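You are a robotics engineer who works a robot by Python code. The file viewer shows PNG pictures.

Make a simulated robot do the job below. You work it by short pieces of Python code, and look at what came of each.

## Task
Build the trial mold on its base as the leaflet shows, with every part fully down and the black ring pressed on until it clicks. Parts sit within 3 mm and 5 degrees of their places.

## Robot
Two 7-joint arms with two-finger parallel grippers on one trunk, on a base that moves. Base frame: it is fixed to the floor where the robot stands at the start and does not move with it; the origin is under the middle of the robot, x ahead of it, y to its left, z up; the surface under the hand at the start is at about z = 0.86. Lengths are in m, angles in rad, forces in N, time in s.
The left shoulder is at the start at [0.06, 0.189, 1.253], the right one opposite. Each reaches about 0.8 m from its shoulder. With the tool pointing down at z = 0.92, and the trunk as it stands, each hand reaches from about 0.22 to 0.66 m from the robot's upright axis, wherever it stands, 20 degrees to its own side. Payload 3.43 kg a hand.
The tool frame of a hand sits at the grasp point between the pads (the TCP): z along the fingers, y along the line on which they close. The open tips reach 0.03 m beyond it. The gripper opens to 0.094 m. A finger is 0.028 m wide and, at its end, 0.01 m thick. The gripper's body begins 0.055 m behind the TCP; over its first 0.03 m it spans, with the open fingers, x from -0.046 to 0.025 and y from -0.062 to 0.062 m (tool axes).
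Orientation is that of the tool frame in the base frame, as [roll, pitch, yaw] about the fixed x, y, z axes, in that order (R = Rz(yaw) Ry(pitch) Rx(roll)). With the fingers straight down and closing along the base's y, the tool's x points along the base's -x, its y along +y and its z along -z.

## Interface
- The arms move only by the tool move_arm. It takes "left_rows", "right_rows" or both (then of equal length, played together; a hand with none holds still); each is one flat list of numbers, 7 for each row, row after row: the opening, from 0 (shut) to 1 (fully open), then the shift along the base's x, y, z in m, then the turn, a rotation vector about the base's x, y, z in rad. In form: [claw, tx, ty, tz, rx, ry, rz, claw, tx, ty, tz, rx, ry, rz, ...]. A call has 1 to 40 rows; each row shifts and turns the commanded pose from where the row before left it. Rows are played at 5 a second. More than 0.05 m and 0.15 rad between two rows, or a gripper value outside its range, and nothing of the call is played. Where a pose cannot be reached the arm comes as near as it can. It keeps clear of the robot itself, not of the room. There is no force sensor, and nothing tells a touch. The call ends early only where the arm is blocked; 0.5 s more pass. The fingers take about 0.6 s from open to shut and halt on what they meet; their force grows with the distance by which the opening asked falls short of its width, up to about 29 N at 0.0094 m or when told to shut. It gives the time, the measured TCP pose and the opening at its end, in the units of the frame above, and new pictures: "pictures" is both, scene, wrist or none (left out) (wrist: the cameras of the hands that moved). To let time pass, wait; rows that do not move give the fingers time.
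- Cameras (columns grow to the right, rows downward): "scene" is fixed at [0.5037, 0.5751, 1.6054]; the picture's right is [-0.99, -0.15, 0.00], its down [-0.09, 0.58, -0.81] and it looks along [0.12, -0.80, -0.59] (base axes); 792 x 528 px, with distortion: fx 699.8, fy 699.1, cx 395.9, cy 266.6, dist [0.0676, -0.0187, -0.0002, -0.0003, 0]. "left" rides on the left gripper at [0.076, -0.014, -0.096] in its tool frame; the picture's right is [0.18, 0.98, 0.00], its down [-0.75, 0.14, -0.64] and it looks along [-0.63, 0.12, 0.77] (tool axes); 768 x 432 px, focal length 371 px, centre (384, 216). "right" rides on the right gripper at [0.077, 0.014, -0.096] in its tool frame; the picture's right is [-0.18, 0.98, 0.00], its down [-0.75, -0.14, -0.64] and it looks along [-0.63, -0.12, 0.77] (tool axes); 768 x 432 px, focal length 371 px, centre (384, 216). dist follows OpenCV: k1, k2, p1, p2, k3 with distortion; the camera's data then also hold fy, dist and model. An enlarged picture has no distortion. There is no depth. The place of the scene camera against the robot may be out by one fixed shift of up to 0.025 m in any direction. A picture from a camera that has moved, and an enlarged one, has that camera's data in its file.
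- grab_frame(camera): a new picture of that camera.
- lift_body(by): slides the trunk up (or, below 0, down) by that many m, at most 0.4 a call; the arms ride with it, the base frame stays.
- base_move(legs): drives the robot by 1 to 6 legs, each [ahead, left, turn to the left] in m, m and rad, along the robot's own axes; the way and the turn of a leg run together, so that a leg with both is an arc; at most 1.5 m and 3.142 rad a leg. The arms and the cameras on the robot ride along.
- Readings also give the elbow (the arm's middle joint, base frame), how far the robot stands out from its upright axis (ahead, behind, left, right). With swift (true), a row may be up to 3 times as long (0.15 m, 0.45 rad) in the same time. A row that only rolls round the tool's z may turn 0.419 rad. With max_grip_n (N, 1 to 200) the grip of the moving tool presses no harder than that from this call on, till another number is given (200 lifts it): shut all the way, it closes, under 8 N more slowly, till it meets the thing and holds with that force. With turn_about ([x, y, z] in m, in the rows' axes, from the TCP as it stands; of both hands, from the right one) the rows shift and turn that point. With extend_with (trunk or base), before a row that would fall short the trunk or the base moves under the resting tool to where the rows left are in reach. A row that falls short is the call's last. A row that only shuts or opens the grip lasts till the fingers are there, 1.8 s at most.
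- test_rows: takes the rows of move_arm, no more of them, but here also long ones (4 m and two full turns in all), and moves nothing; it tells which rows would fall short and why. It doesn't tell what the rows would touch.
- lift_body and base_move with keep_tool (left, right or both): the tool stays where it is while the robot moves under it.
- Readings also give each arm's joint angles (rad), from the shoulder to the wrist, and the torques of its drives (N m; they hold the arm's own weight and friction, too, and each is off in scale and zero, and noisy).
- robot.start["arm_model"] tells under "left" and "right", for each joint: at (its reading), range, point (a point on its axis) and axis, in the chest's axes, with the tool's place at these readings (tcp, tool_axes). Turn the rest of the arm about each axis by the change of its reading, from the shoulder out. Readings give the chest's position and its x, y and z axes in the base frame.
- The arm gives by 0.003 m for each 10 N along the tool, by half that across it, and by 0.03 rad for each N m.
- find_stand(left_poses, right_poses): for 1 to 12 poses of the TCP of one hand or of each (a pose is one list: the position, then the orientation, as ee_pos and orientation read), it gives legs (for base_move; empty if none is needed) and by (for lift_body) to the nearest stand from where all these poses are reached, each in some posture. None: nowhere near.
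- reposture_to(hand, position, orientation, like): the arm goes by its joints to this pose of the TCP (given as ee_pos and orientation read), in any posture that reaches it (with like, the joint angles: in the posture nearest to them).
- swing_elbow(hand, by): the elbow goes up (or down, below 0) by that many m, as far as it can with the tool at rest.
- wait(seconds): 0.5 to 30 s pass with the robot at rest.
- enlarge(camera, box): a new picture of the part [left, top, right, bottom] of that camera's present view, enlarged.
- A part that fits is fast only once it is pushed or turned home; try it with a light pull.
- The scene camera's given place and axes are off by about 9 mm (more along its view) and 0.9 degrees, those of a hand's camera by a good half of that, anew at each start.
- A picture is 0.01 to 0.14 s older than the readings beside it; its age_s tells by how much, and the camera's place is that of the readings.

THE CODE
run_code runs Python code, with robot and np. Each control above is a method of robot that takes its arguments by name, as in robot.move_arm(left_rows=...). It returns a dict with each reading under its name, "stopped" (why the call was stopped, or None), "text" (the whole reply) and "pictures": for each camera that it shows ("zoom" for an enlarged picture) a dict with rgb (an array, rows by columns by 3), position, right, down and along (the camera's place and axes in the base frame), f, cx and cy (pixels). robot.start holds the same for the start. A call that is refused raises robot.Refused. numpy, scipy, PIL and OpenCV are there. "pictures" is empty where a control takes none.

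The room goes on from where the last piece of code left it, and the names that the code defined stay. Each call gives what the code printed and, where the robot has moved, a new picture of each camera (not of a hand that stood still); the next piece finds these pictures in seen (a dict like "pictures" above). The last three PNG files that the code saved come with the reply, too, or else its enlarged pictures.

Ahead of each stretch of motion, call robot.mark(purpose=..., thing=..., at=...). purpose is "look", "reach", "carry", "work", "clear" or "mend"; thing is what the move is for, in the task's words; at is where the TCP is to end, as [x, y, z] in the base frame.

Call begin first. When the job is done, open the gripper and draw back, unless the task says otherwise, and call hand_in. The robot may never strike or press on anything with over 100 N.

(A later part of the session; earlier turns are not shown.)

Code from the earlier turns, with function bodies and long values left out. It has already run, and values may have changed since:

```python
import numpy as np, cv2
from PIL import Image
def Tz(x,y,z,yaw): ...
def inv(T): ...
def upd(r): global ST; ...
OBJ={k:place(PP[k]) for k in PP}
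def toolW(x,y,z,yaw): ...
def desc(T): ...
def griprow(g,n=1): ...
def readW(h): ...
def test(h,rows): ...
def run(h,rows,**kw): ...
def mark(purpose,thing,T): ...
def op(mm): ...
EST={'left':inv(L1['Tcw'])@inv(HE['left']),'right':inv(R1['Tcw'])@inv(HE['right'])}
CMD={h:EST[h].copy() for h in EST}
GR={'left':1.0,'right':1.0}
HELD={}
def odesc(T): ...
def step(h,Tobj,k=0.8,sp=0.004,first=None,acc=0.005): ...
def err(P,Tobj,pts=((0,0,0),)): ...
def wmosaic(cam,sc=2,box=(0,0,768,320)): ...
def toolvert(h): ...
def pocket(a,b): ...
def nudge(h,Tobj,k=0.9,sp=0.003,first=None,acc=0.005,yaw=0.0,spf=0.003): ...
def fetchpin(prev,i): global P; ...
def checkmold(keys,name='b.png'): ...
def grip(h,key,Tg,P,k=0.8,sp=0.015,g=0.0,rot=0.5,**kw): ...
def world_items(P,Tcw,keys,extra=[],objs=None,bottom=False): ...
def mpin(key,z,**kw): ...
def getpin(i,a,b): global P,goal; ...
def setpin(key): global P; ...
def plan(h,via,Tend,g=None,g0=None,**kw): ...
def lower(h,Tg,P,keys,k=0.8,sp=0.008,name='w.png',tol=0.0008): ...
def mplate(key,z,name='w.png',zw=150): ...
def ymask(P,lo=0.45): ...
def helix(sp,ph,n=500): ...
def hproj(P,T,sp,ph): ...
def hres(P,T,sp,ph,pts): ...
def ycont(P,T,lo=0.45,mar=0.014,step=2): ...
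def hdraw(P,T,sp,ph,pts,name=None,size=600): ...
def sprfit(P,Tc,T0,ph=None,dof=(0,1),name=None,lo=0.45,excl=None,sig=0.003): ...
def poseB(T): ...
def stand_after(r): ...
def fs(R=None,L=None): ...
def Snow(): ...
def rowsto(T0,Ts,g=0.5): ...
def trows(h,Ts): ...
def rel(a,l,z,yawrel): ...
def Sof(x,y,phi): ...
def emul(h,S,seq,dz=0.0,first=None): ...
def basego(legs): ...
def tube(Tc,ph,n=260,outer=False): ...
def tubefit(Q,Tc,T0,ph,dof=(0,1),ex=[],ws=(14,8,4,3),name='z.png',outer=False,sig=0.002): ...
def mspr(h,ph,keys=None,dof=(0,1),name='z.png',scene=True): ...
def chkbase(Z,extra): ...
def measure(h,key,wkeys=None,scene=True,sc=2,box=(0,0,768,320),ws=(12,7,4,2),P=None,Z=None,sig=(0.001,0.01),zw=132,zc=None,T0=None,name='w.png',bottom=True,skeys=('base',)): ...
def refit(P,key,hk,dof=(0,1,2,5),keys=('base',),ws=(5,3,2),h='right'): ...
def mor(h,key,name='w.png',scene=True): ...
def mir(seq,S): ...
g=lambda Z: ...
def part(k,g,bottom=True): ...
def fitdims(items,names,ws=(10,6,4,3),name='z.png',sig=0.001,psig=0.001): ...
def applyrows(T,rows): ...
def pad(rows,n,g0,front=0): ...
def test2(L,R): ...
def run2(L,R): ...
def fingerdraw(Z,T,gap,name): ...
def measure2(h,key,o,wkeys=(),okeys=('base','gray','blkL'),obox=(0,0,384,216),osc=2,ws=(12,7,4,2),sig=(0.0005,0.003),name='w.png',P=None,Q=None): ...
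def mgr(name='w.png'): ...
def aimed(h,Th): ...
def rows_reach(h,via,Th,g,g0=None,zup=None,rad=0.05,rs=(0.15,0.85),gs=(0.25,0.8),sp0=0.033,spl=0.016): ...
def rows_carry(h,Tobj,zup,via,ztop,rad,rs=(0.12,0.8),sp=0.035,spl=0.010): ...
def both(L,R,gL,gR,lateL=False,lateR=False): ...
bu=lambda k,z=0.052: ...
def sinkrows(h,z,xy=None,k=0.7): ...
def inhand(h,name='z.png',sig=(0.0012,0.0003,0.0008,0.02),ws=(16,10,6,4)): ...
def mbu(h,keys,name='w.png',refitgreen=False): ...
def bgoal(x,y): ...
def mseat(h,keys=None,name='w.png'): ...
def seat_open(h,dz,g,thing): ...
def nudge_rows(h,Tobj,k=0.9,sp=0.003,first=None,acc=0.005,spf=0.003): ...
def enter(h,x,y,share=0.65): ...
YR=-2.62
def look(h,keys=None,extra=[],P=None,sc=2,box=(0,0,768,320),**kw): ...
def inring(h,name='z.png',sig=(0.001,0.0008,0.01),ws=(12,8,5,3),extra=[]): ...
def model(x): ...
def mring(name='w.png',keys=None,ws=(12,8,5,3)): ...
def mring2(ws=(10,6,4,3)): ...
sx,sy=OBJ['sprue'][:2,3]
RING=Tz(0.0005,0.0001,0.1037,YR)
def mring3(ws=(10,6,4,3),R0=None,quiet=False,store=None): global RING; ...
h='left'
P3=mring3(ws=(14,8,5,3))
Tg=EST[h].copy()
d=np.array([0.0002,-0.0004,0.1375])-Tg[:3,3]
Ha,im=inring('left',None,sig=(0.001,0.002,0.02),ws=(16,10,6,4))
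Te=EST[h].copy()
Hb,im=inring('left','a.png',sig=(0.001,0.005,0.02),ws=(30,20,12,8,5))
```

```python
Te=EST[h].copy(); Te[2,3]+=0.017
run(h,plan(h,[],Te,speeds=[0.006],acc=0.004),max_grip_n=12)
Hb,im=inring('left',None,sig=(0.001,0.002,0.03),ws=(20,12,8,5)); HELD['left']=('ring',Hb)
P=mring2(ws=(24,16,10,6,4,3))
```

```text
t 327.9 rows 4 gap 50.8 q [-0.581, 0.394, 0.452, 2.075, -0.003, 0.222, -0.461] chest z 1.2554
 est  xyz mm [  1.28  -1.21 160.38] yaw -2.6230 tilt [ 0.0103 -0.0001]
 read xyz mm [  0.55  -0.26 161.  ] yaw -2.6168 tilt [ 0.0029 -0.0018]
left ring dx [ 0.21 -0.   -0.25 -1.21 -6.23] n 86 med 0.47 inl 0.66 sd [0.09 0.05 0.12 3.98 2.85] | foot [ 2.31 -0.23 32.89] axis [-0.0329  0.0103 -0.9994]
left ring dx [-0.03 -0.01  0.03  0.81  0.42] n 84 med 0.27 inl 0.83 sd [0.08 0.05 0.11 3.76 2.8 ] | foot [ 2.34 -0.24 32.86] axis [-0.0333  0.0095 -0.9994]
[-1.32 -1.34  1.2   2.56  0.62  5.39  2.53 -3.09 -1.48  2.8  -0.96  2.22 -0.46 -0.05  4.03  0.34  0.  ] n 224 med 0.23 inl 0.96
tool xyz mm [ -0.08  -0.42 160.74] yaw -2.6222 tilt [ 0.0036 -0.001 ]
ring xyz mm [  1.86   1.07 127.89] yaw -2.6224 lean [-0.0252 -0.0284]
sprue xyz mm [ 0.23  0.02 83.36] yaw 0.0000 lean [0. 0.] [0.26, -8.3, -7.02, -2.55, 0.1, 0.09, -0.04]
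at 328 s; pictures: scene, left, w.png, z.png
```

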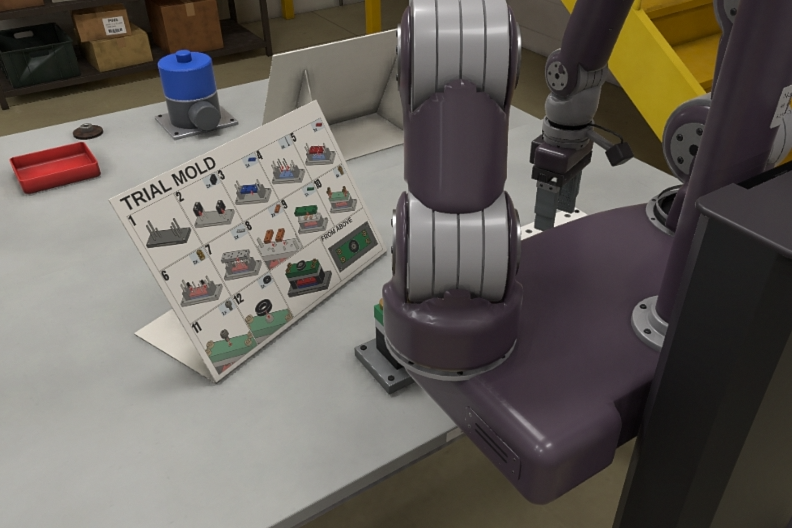

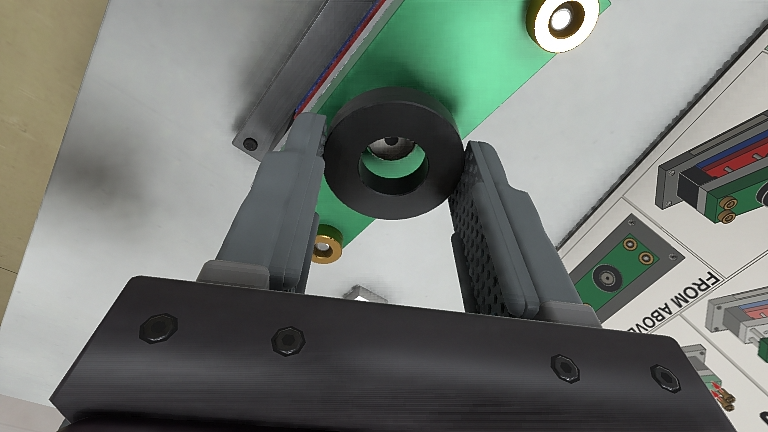

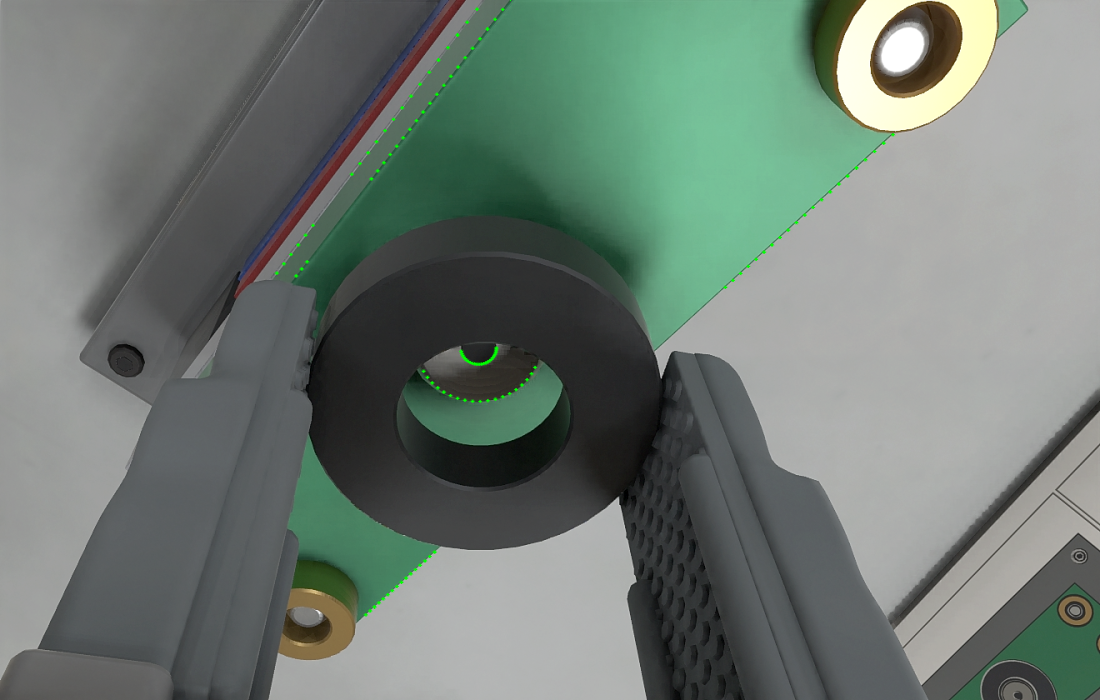

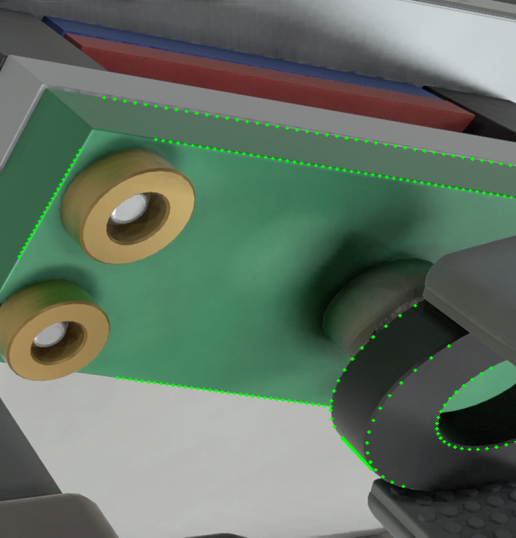

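```python
OBJ['green']=OBJ['green']@Tz(-0.0002,0,0,0.003); OBJ['sprue']=P['Sp']; sx,sy=OBJ['sprue'][:2,3]
nudge('left',Tz(sx,sy,0.1145,YR),k=0.85,first=0.007,sp=0.004,spf=0.004)
P=mring2(ws=(20,12,8,5,3))
d=(P['V']@P['Ho'])[:2,3]-P['Sp'][:2,3]; print(d*1000)
```

```text
t 329.0 rows 4 gap 50.8 q [-0.585, 0.433, 0.468, 2.051, -0.003, 0.194, -0.456] chest z 1.2554
 est  xyz mm [ -1.47  -1.31 147.36] yaw -2.6222 tilt [ 0.0036 -0.001 ]
 read xyz mm [  0.17  -0.99 147.7 ] yaw -2.6168 tilt [ 0.0029 -0.0018]
left ring dx [-0.12 -0.    0.15  0.18  3.96] n 82 med 0.28 inl 0.91 sd [0.08 0.04 0.11 3.7  2.9 ] | foot [ 2.46 -0.24 32.71] axis [-0.0372  0.0093 -0.9993]
[-2.76 -1.4  -0.3   8.43  4.4   3.73  0.83 -3.31 -0.76 -5.53  7.69 -0.6   0.41  0.08  1.74 -0.13 -0.04] n 248 med 0.15 inl 0.92
tool xyz mm [ -2.42  -1.71 148.2 ] yaw -2.6208 tilt [ 0.0121 -0.0025]
ring xyz mm [ -0.33   0.12 115.52] yaw -2.6214 lean [-0.0301 -0.0387]
sprue xyz mm [ 0.11 -0.02 83.36] yaw 0.0000 lean [0. 0.] [0.51, -9.19, -6.3, -1.92, 0.15, -0.07, -0.01]
[-0.4399  0.1339]
at 329 s; pictures: scene, left, w.png, z.png
```

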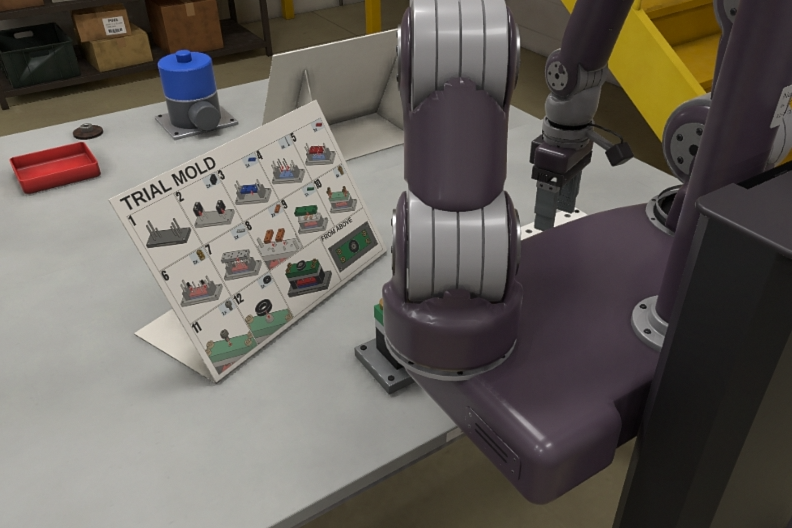

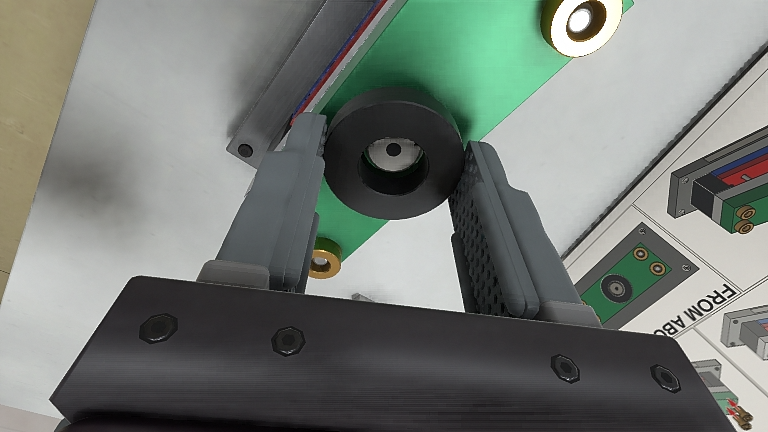

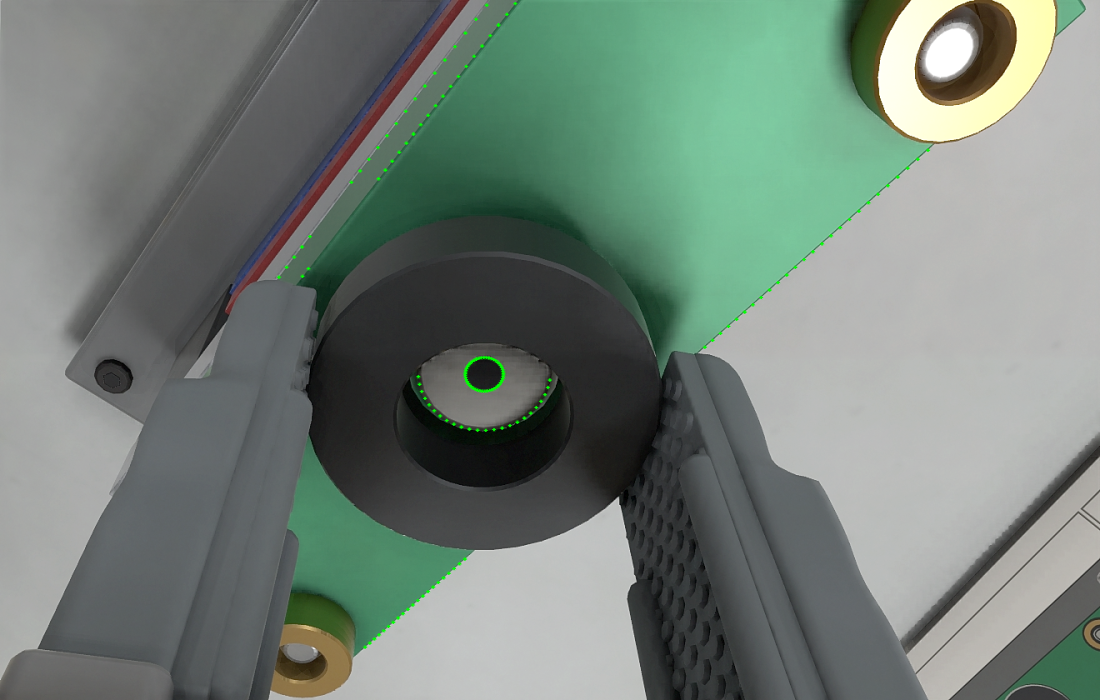

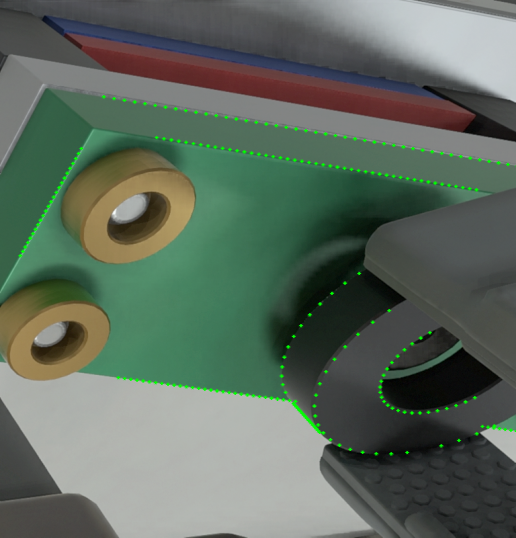

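```python
nudge('left',Tz(sx+0.0002,sy+0.0001,0.1058,YR),k=0.7,first=0.002,sp=0.004)
run(h,griprow(op(60)),max_grip_n=200); HELD.pop('left')
P9=mring3(ws=(20,12,8,5,3),R0=P3['ring']@Tz(0,0,0.0012,0))
```

```text
t 330.0 rows 3 gap 50.8 q [-0.586, 0.457, 0.48, 2.037, -0.007, 0.171, -0.452] chest z 1.2554
 est  xyz mm [ -1.89  -1.71 138.48] yaw -2.6208 tilt [ 0.0121 -0.0025]
 read xyz mm [ -1.49  -1.66 138.7 ] yaw -2.6168 tilt [ 0.0039 -0.0035]
t 330.6 rows 1 gap 59.7 q [-0.586, 0.457, 0.478, 2.037, -0.005, 0.175, -0.454] chest z 1.2554
 est  xyz mm [ -1.89  -1.71 138.48] yaw -2.6208 tilt [ 0.0121 -0.0025]
 read xyz mm [ -1.62  -1.81 139.  ] yaw -2.6168 tilt [ 0.0039 -0.0035]
[ -0.93  -0.29  -0.42   7.2    1.64   3.74   0.3   -2.59  -0.81  -5.25   8.24  -0.11   0.    -0.12   1.87   0.06   0.23   0.85  -0.22   0.15   0.38 -11.41
   2.71] n 436 med 0.15 inl 0.91 sd z [0.09 0.09]
tool xyz mm [ -2.01  -1.9  139.56] yaw -2.6216 tilt [ 0.011  -0.0019]
ring xyz mm [  0.58  -0.14 105.12] yaw -2.6200 lean [-0.0019 -0.0075]
sprue xyz mm [ 0.3   0.25 84.21] yaw 0.0000 lean [0. 0.] ring top - sprue top 1.14 [0.0, -8.76, -6.19, -2.22, 0.15, 0.0, -0.04]
at 331 s; pictures: scene, left, w.png, z.png
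```

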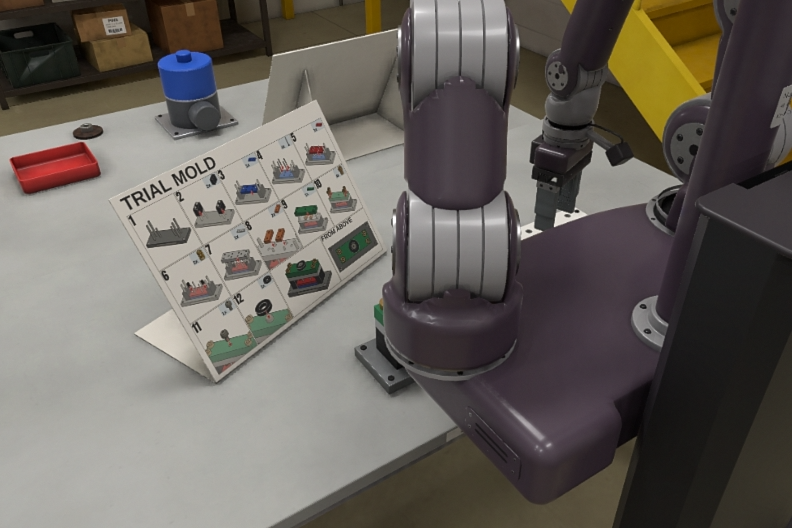

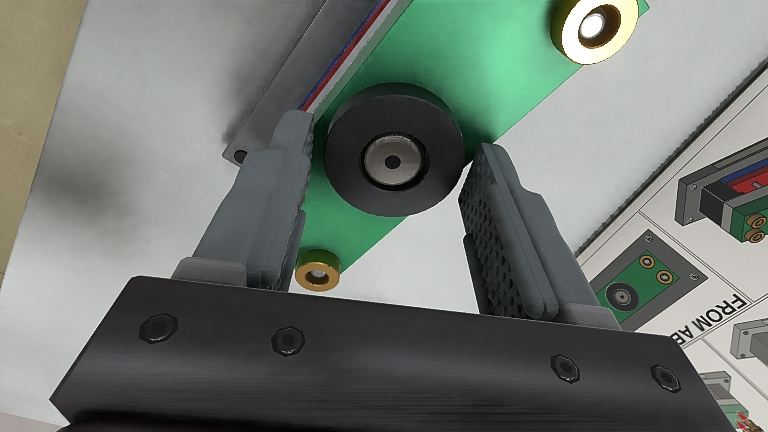

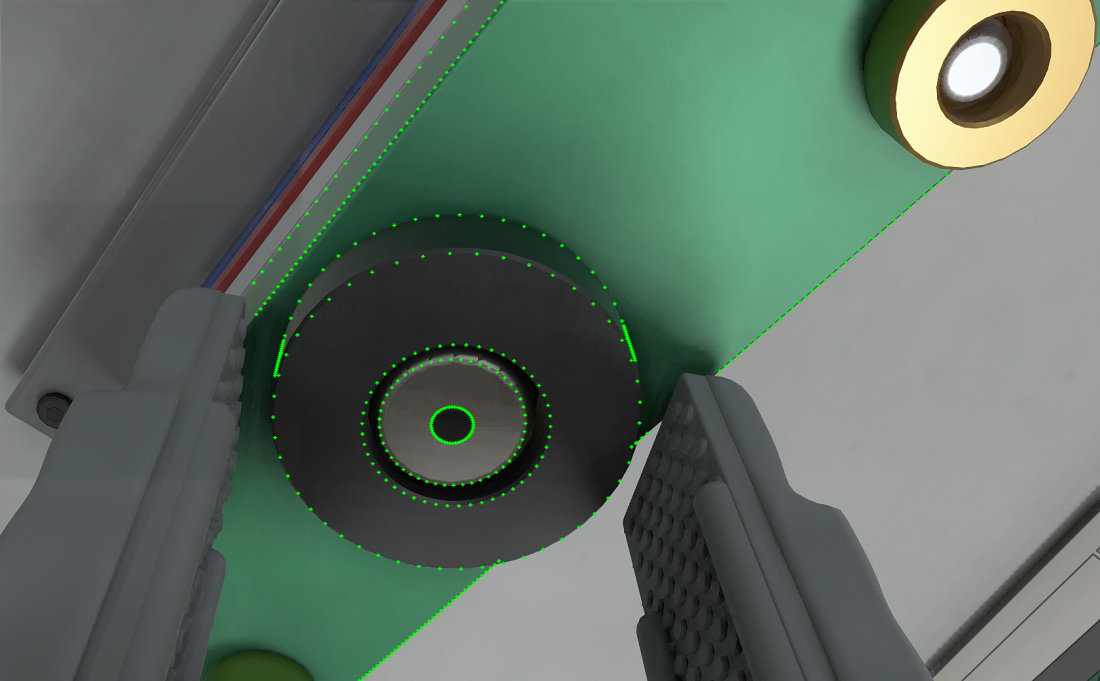

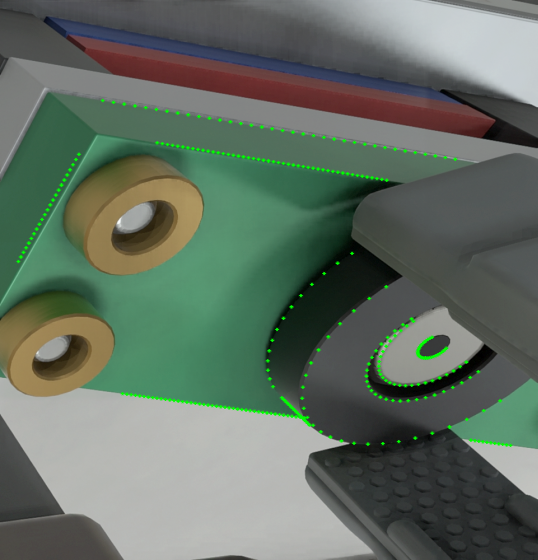

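```python
mark('work','black ring',toolW(sx,sy,0.1457,YR))
Tu=EST[h].copy(); Tu[2,3]=0.1515; Tu[:2,3]=[0.0,-0.0006]
run(h,plan(h,[],Tu,speeds=[0.008],acc=0.008)); assert readW(h)[2,3]>0.1490
Td=EST[h].copy(); Td[2,3]=0.1457-0.016
run(h,np.vstack([griprow(op(30)),plan(h,[],Td,g=op(30),g0=op(30),speeds=[0.004],acc=0.003)]))
print(ST['left_joint torques'],'F ~ %.0f N'%((ST['left_joint torques'][1]+9)/0.295))
P10=mring3(ws=(20,12,8,5,3))
```

```text
t 331.5 rows 3 gap 59.7 q [-0.583, 0.421, 0.469, 2.061, -0.003, 0.194, -0.459] chest z 1.2554
 est  xyz mm [  0.   -0.6 151.5] yaw -2.6216 tilt [ 0.011  -0.0019]
 read xyz mm [  1.89  -0.11 150.5 ] yaw -2.6168 tilt [ 0.0039 -0.0035]
STOPPED time: 333.8
left_ee_pos: [0.5622, -0.2389, 1.0054]
left_orientation: [3.141, -0.003, 1.25]
left_finger_gap: 0.0297
left_joint angles: [-0.574, 0.433, 0.475, 2.049, -0.007, 0.188, -0.464]
left_joint torques: [-0.26, -7.12, -5.91, -2.53, 0.12, -0.21, 0.01]
left_elbow: [0.5514, -0.153, 1.4697]
right_ee_pos: [0.3887, -0.3637, 1.0595]
right_orientation: [-3.141, -0.004, 2.643]
right_finger_gap: 0.06
right_joint angles: [-0.024, -0.065, 0.757, 2.155, -0.005, 0.295, -0.321]
right_joint torques: [-0.15, -7.41, -6.46, -1.71, 0.0, 0.02, -0.13]
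right_elbow: [0.3131, -0.28, 1.5154]
left joints allow a turn about the tool's z of: [2.443, -3.491]
trunk travel left (down, up): [-0.829, 0.161]
robot x, y, heading: [0.3338, -0.0232, -0.844]
stands out: [0.365, 0.258, 0.278, 0.257]
chest position: [0.3361, -0.0261, 1.2548]
chest axes: [[0.6621, -0.7494, -0.0012], [0.7494, 0.6621, 0.0008], [0.0002, -0.0014, 1.0]]
stopped in row 7 (left hand): the arm was blocked; the commanded pose is now the measured one
Traceback (most recent call last):
  File "code190", line 5, in <module>
    run(h,np.vstack([griprow(op(30)),plan(h,[],Td,g=op(30),g0=op(30),speeds=[0.004],acc=0.003)]))
    ~~~^^^^^^^^^^^^^^^^^^^^^^^^^^^^^^^^^^^^^^^^^^^^^^^^^^^^^^^^^^^^^^^^^^^^^^^^^^^^^^^^^^^^^^^^^^
RuntimeError: stopped
at 334 s; pictures: scene, left
```

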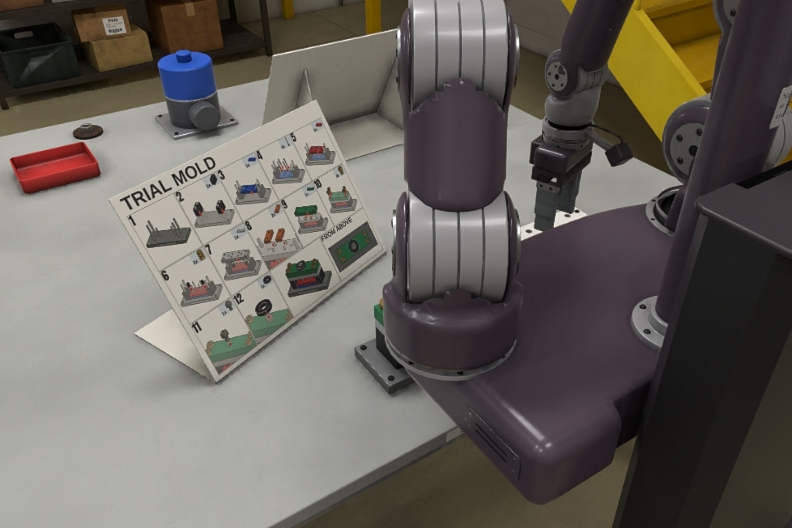

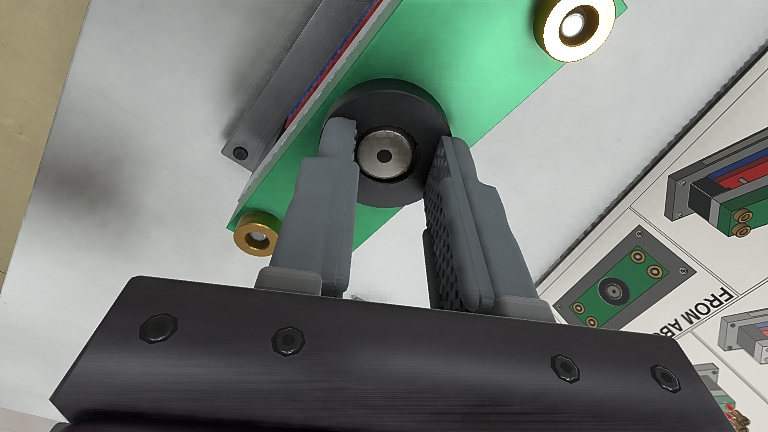

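```python
print(desc(readW('left')),GR['left'],desc(CMD['left']))
CMD['left']=readW('left').copy(); GR['left']=op(30)
P10=mring3(ws=(28,18,12,8,5,3),R0=P3['ring'])
```

```text
xyz mm [  1.07  -2.99 145.8 ] yaw -2.6168 tilt [ 0.001  -0.0029] 0.31880977683315626 xyz mm [ -0.43  -2.03 129.44] yaw -2.6209 tilt [-0.0008 -0.0008]
[ -0.97  -0.43   1.38 -14.13  -9.33   4.4    0.72  -2.25  -0.2   -0.28  -2.96  -0.29   0.15  -0.04   2.34  -0.16   0.18  -0.67   0.04   0.49  -1.01  16.63
  -8.34] n 434 med 0.13 inl 0.87 sd z [0.13 0.15]
tool xyz mm [  0.83  -2.6  144.73] yaw -2.6209 tilt [-0.0152 -0.0022]
ring xyz mm [  0.53  -0.58 102.54] yaw -2.6201 lean [-0.0063  0.0223]
sprue xyz mm [ 0.07  0.2  82.69] yaw 0.0000 lean [0. 0.] ring top - sprue top 0.08 [-0.26, -7.12, -5.91, -2.53, 0.12, -0.21, 0.01]
at 334 s; pictures: w.png, z.png
```

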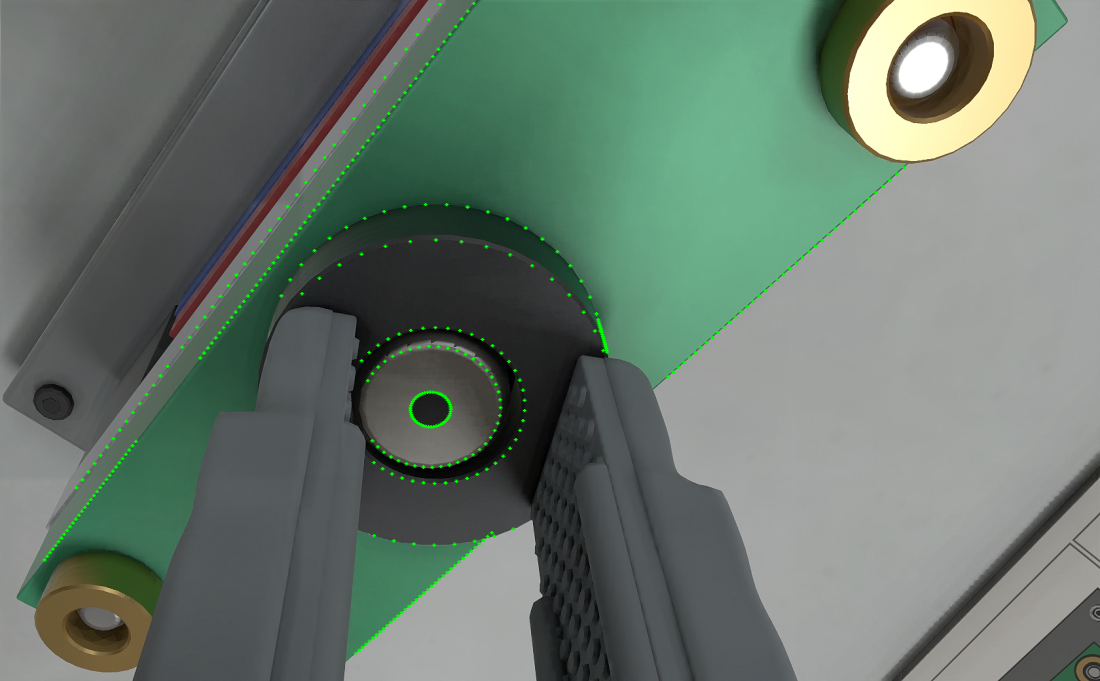

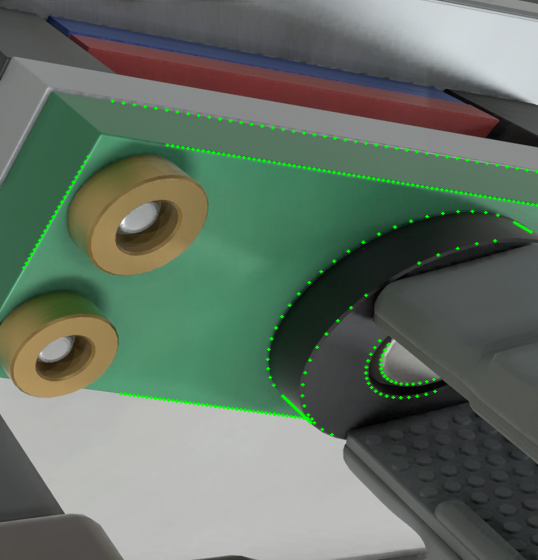

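```python
EST[h]=readW(h).copy(); EST[h][:3,3]+=[-0.0002,0.0004,0]
Tu=EST[h].copy(); Tu[2,3]+=0.004; Tu[:2,3]+=[-0.0003,0.001]
Tg=Tu.copy(); Tg[:3,3]=[0.0003,-0.0008,0.1365]
run(h,plan(h,[],Tu,speeds=[0.004],acc=0.004))
run(h,np.vstack([griprow(op(60)),plan(h,[],Tg,g=op(60),g0=op(60),speeds=[0.007],acc=0.006)]))
P11=mring3(ws=(28,18,12,8,5,3),R0=P3['ring'])
print((inv(P11['V'])@RING)[:3,3]*1000)
```

```text
t 334.6 rows 2 gap 30.1 q [-0.574, 0.422, 0.473, 2.056, -0.003, 0.19, -0.466] chest z 1.2552
 est  xyz mm [  0.57  -1.59 149.8 ] yaw -2.6168 tilt [ 0.001  -0.0029]
 read xyz mm [  2.42  -1.78 149.2 ] yaw -2.6168 tilt [ 0.0005 -0.002 ]
t 335.9 rows 4 gap 60.0 q [-0.579, 0.461, 0.49, 2.035, -0.005, 0.159, -0.461] chest z 1.2552
 est  xyz mm [  0.3  -0.8 136.5] yaw -2.6168 tilt [ 0.001  -0.0029]
 read xyz mm [  2.22  -0.8  135.6 ] yaw -2.6168 tilt [ 0.0029 -0.0018]
[ -1.91  -0.59  -0.37   6.79   3.28   4.76  -0.08  -3.69  -0.58  -6.93   8.06  -1.31   0.53  -0.09   1.89  -0.56   0.24   0.81   0.3   -0.03   0.38 -11.19
   4.26] n 459 med 0.18 inl 0.92 sd z [0.09 0.09]
tool xyz mm [  0.17  -1.5  136.08] yaw -2.6213 tilt [ 0.0102 -0.0005]
ring xyz mm [  0.05  -0.25 103.92] yaw -2.6200 lean [-0.0033 -0.0081]
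sprue xyz mm [-0.32  0.26 84.17] yaw 0.0000 lean [0. 0.] ring top - sprue top -0.02 [-0.13, -9.09, -6.41, -2.0, 0.05, -0.04, 0.02]
[ 0.3323 -0.8702 32.1706]
at 336 s; pictures: scene, left, w.png, z.png
```

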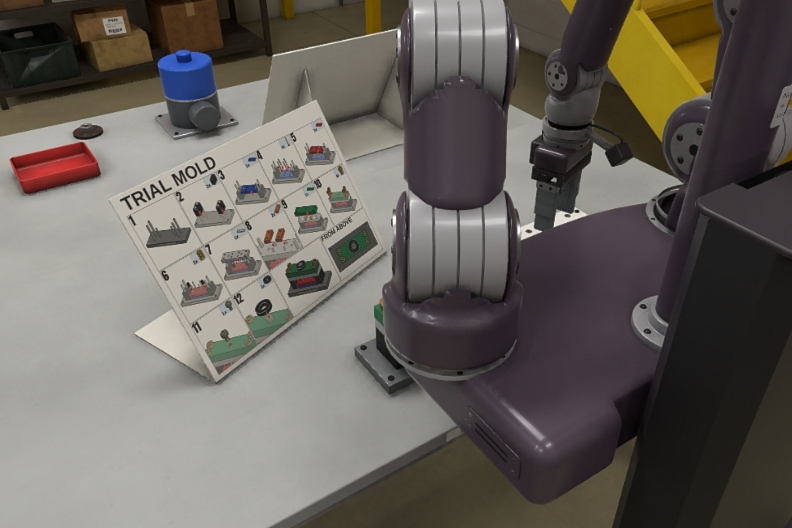

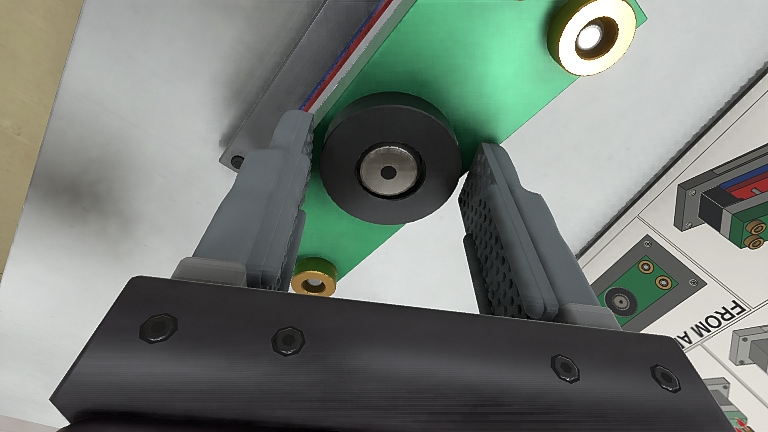

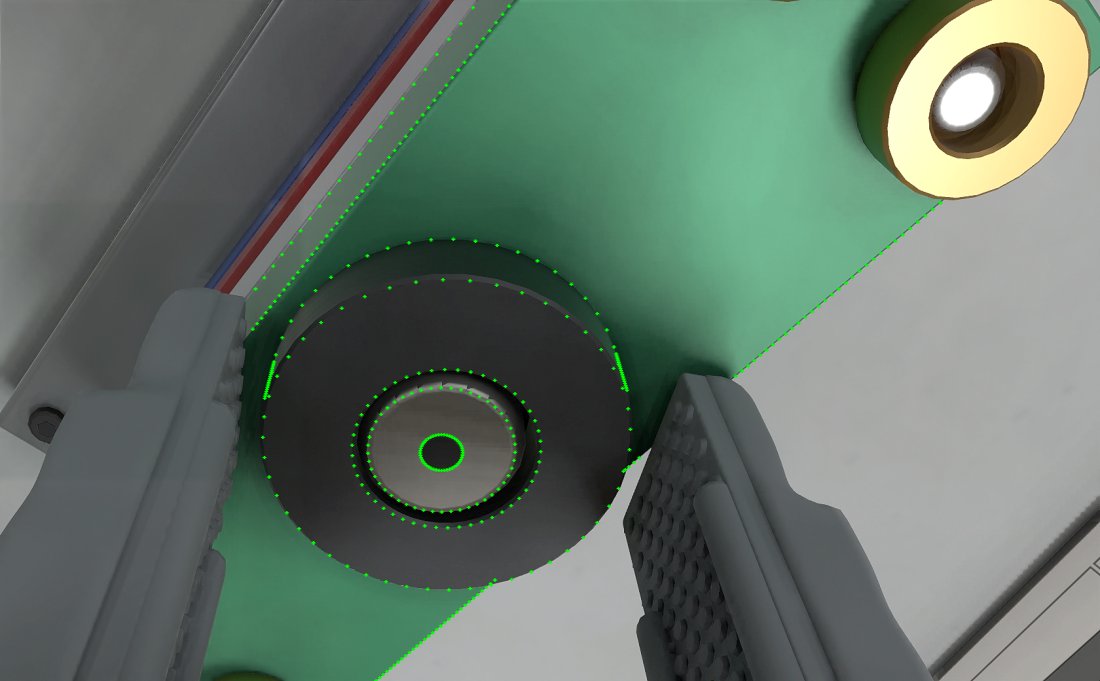

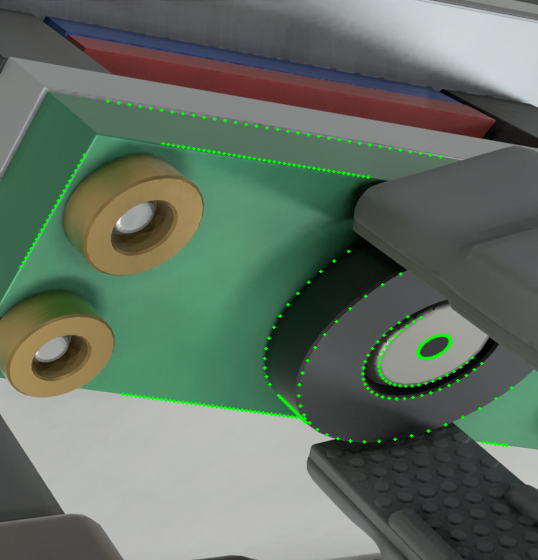

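```python
run(h,griprow(0),max_grip_n=1)
r0=readW(h).copy(); Te=EST[h].copy(); Te[2,3]+=0.004; Te[1,3]+=0.0003
run(h,plan(h,[],Te,speeds=[0.0015],acc=0.002))
print('moved',((readW(h)-r0)[:3,3]*1000).round(1))
P12=mring3(ws=(28,18,12,8,5,3),R0=P11['ring'])
print((inv(P12['V'])@RING)[:3,3]*1000)
```

```text
t 337.7 rows 1 gap 51.5 q [-0.579, 0.459, 0.492, 2.037, 0.003, 0.154, -0.469] chest z 1.2552
 est  xyz mm [  0.17  -1.5  136.08] yaw -2.6213 tilt [ 0.0102 -0.0005]
 read xyz mm [  2.26  -0.3  135.7 ] yaw -2.6188 tilt [ 0.0024 -0.0009]
t 338.9 rows 3 gap 51.6 q [-0.579, 0.452, 0.489, 2.039, 0.002, 0.164, -0.469] chest z 1.2552
 est  xyz mm [  0.17  -1.2  140.08] yaw -2.6213 tilt [ 0.0102 -0.0005]
 read xyz mm [  1.39  -1.13 138.1 ] yaw -2.6188 tilt [ 0.0029 -0.0018]
moved [-0.9 -0.8  2.4]
[ -1.87  -2.26   0.62 -13.21  -8.48   2.91   1.94  -3.     0.33   0.7   -9.89  -1.71  -0.02  -0.04   1.13   0.15   0.05  -0.31  -0.38   0.51  -1.15  17.74
  -9.62] n 424 med 0.31 inl 0.88 sd z [0.12 0.12]
tool xyz mm [  0.32  -0.34 137.21] yaw -2.6220 tilt [-0.0134 -0.0011]
ring xyz mm [  0.63  -0.49 102.76] yaw -2.6201 lean [-0.0038  0.0121]
sprue xyz mm [ 0.39  0.06 83.05] yaw 0.0000 lean [0. 0.] ring top - sprue top -0.06 [-0.19, -9.64, -7.24, -2.45, 0.16, -0.06, -0.07]
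[ 0.3886 -0.1343 34.4458]
at 339 s; pictures: scene, left, w.png, z.png
```

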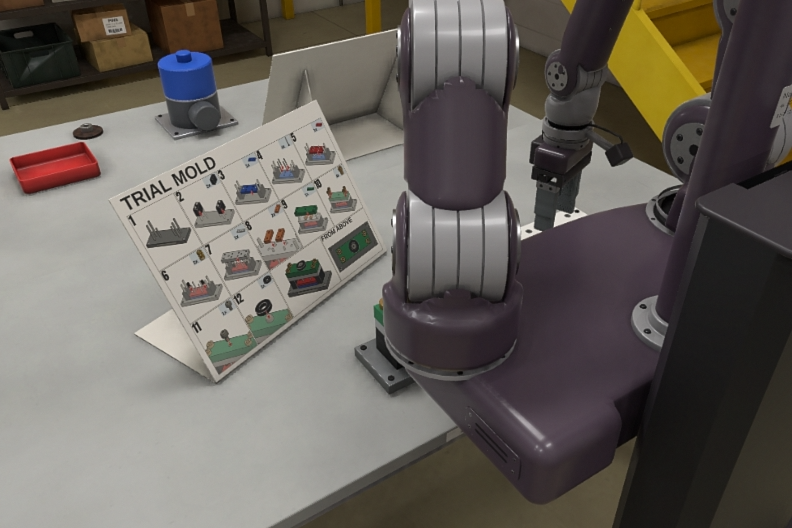

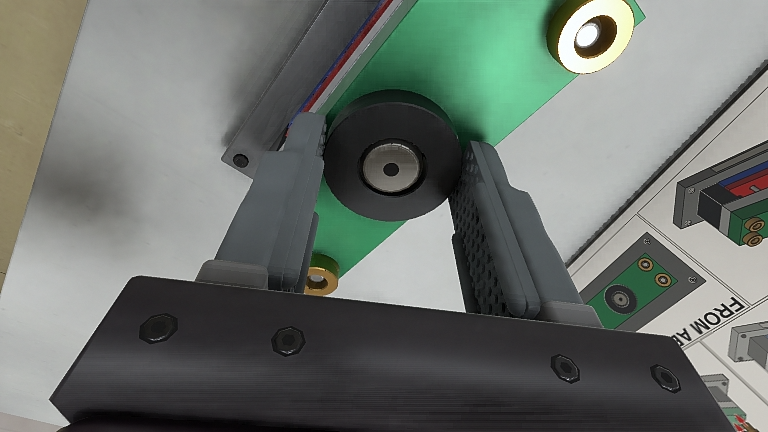

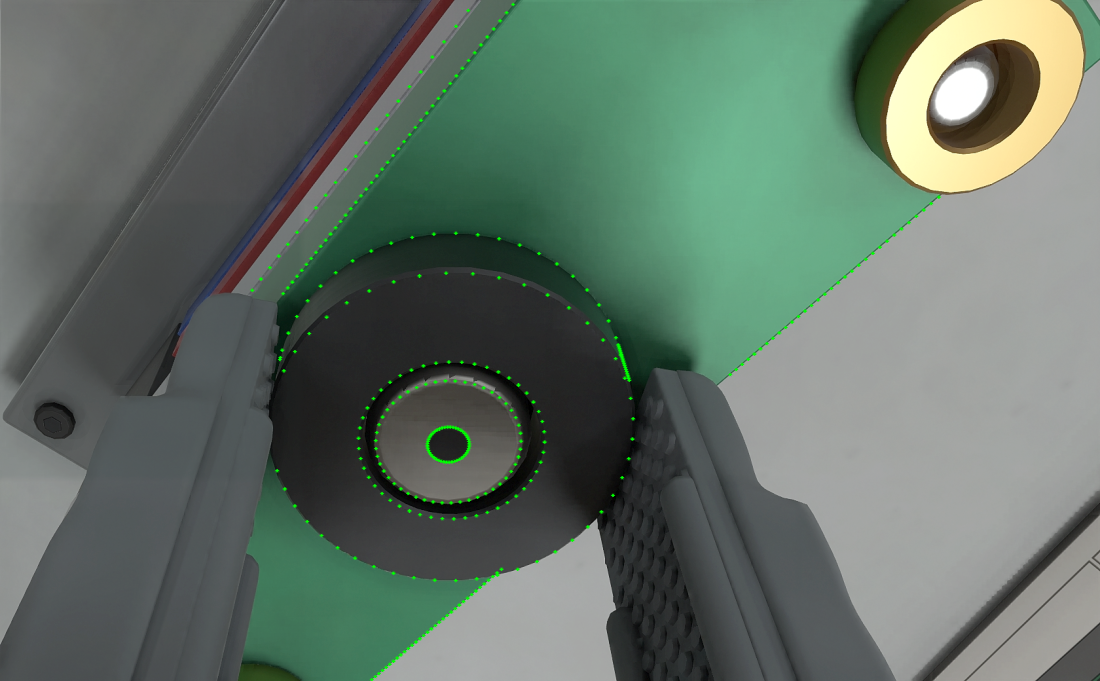

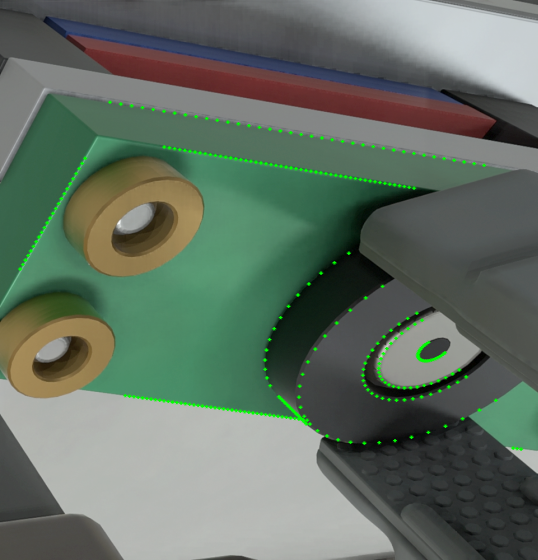

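```python
Tu=EST[h].copy(); Tu[2,3]=0.225; Tu[:2,3]+=[0.012,0.004]; e=EST[h][:3,3]
rows=np.vstack([griprow(op(66)),plan(h,[(e[0],e[1],0.17)],Tu,g=op(66),g0=op(66),speeds=[0.018,0.025],rad=0.015)])
tx=test(h,rows); print(tx); assert tx.startswith('every row')
mark('clear','black ring',Tu); run(h,rows,max_grip_n=200)
OBJ['ring']=Tz(0.0003,-0.0003,0.103,YR)
PL=wmosaic('left',2,(0,0,768,320)); Image.fromarray(PL['rgb']).save('a.png')
PR=wmosaic('right',4,(440,0,768,270)); Image.fromarray(PR['rgb']).save('b.png')
```

```text
every row is in reach
t 340.8 rows 6 gap 65.8 q [-0.557, 0.199, 0.375, 2.166, 0.002, 0.4, -0.492] chest z 1.2552
 est  xyz mm [ 12.32   3.66 225.  ] yaw -2.6220 tilt [-0.0134 -0.0011]
 read xyz mm [ 12.32   5.48 224.5 ] yaw -2.6188 tilt [0.     0.0012]
at 341 s; pictures: scene, left, a.png, b.png
```

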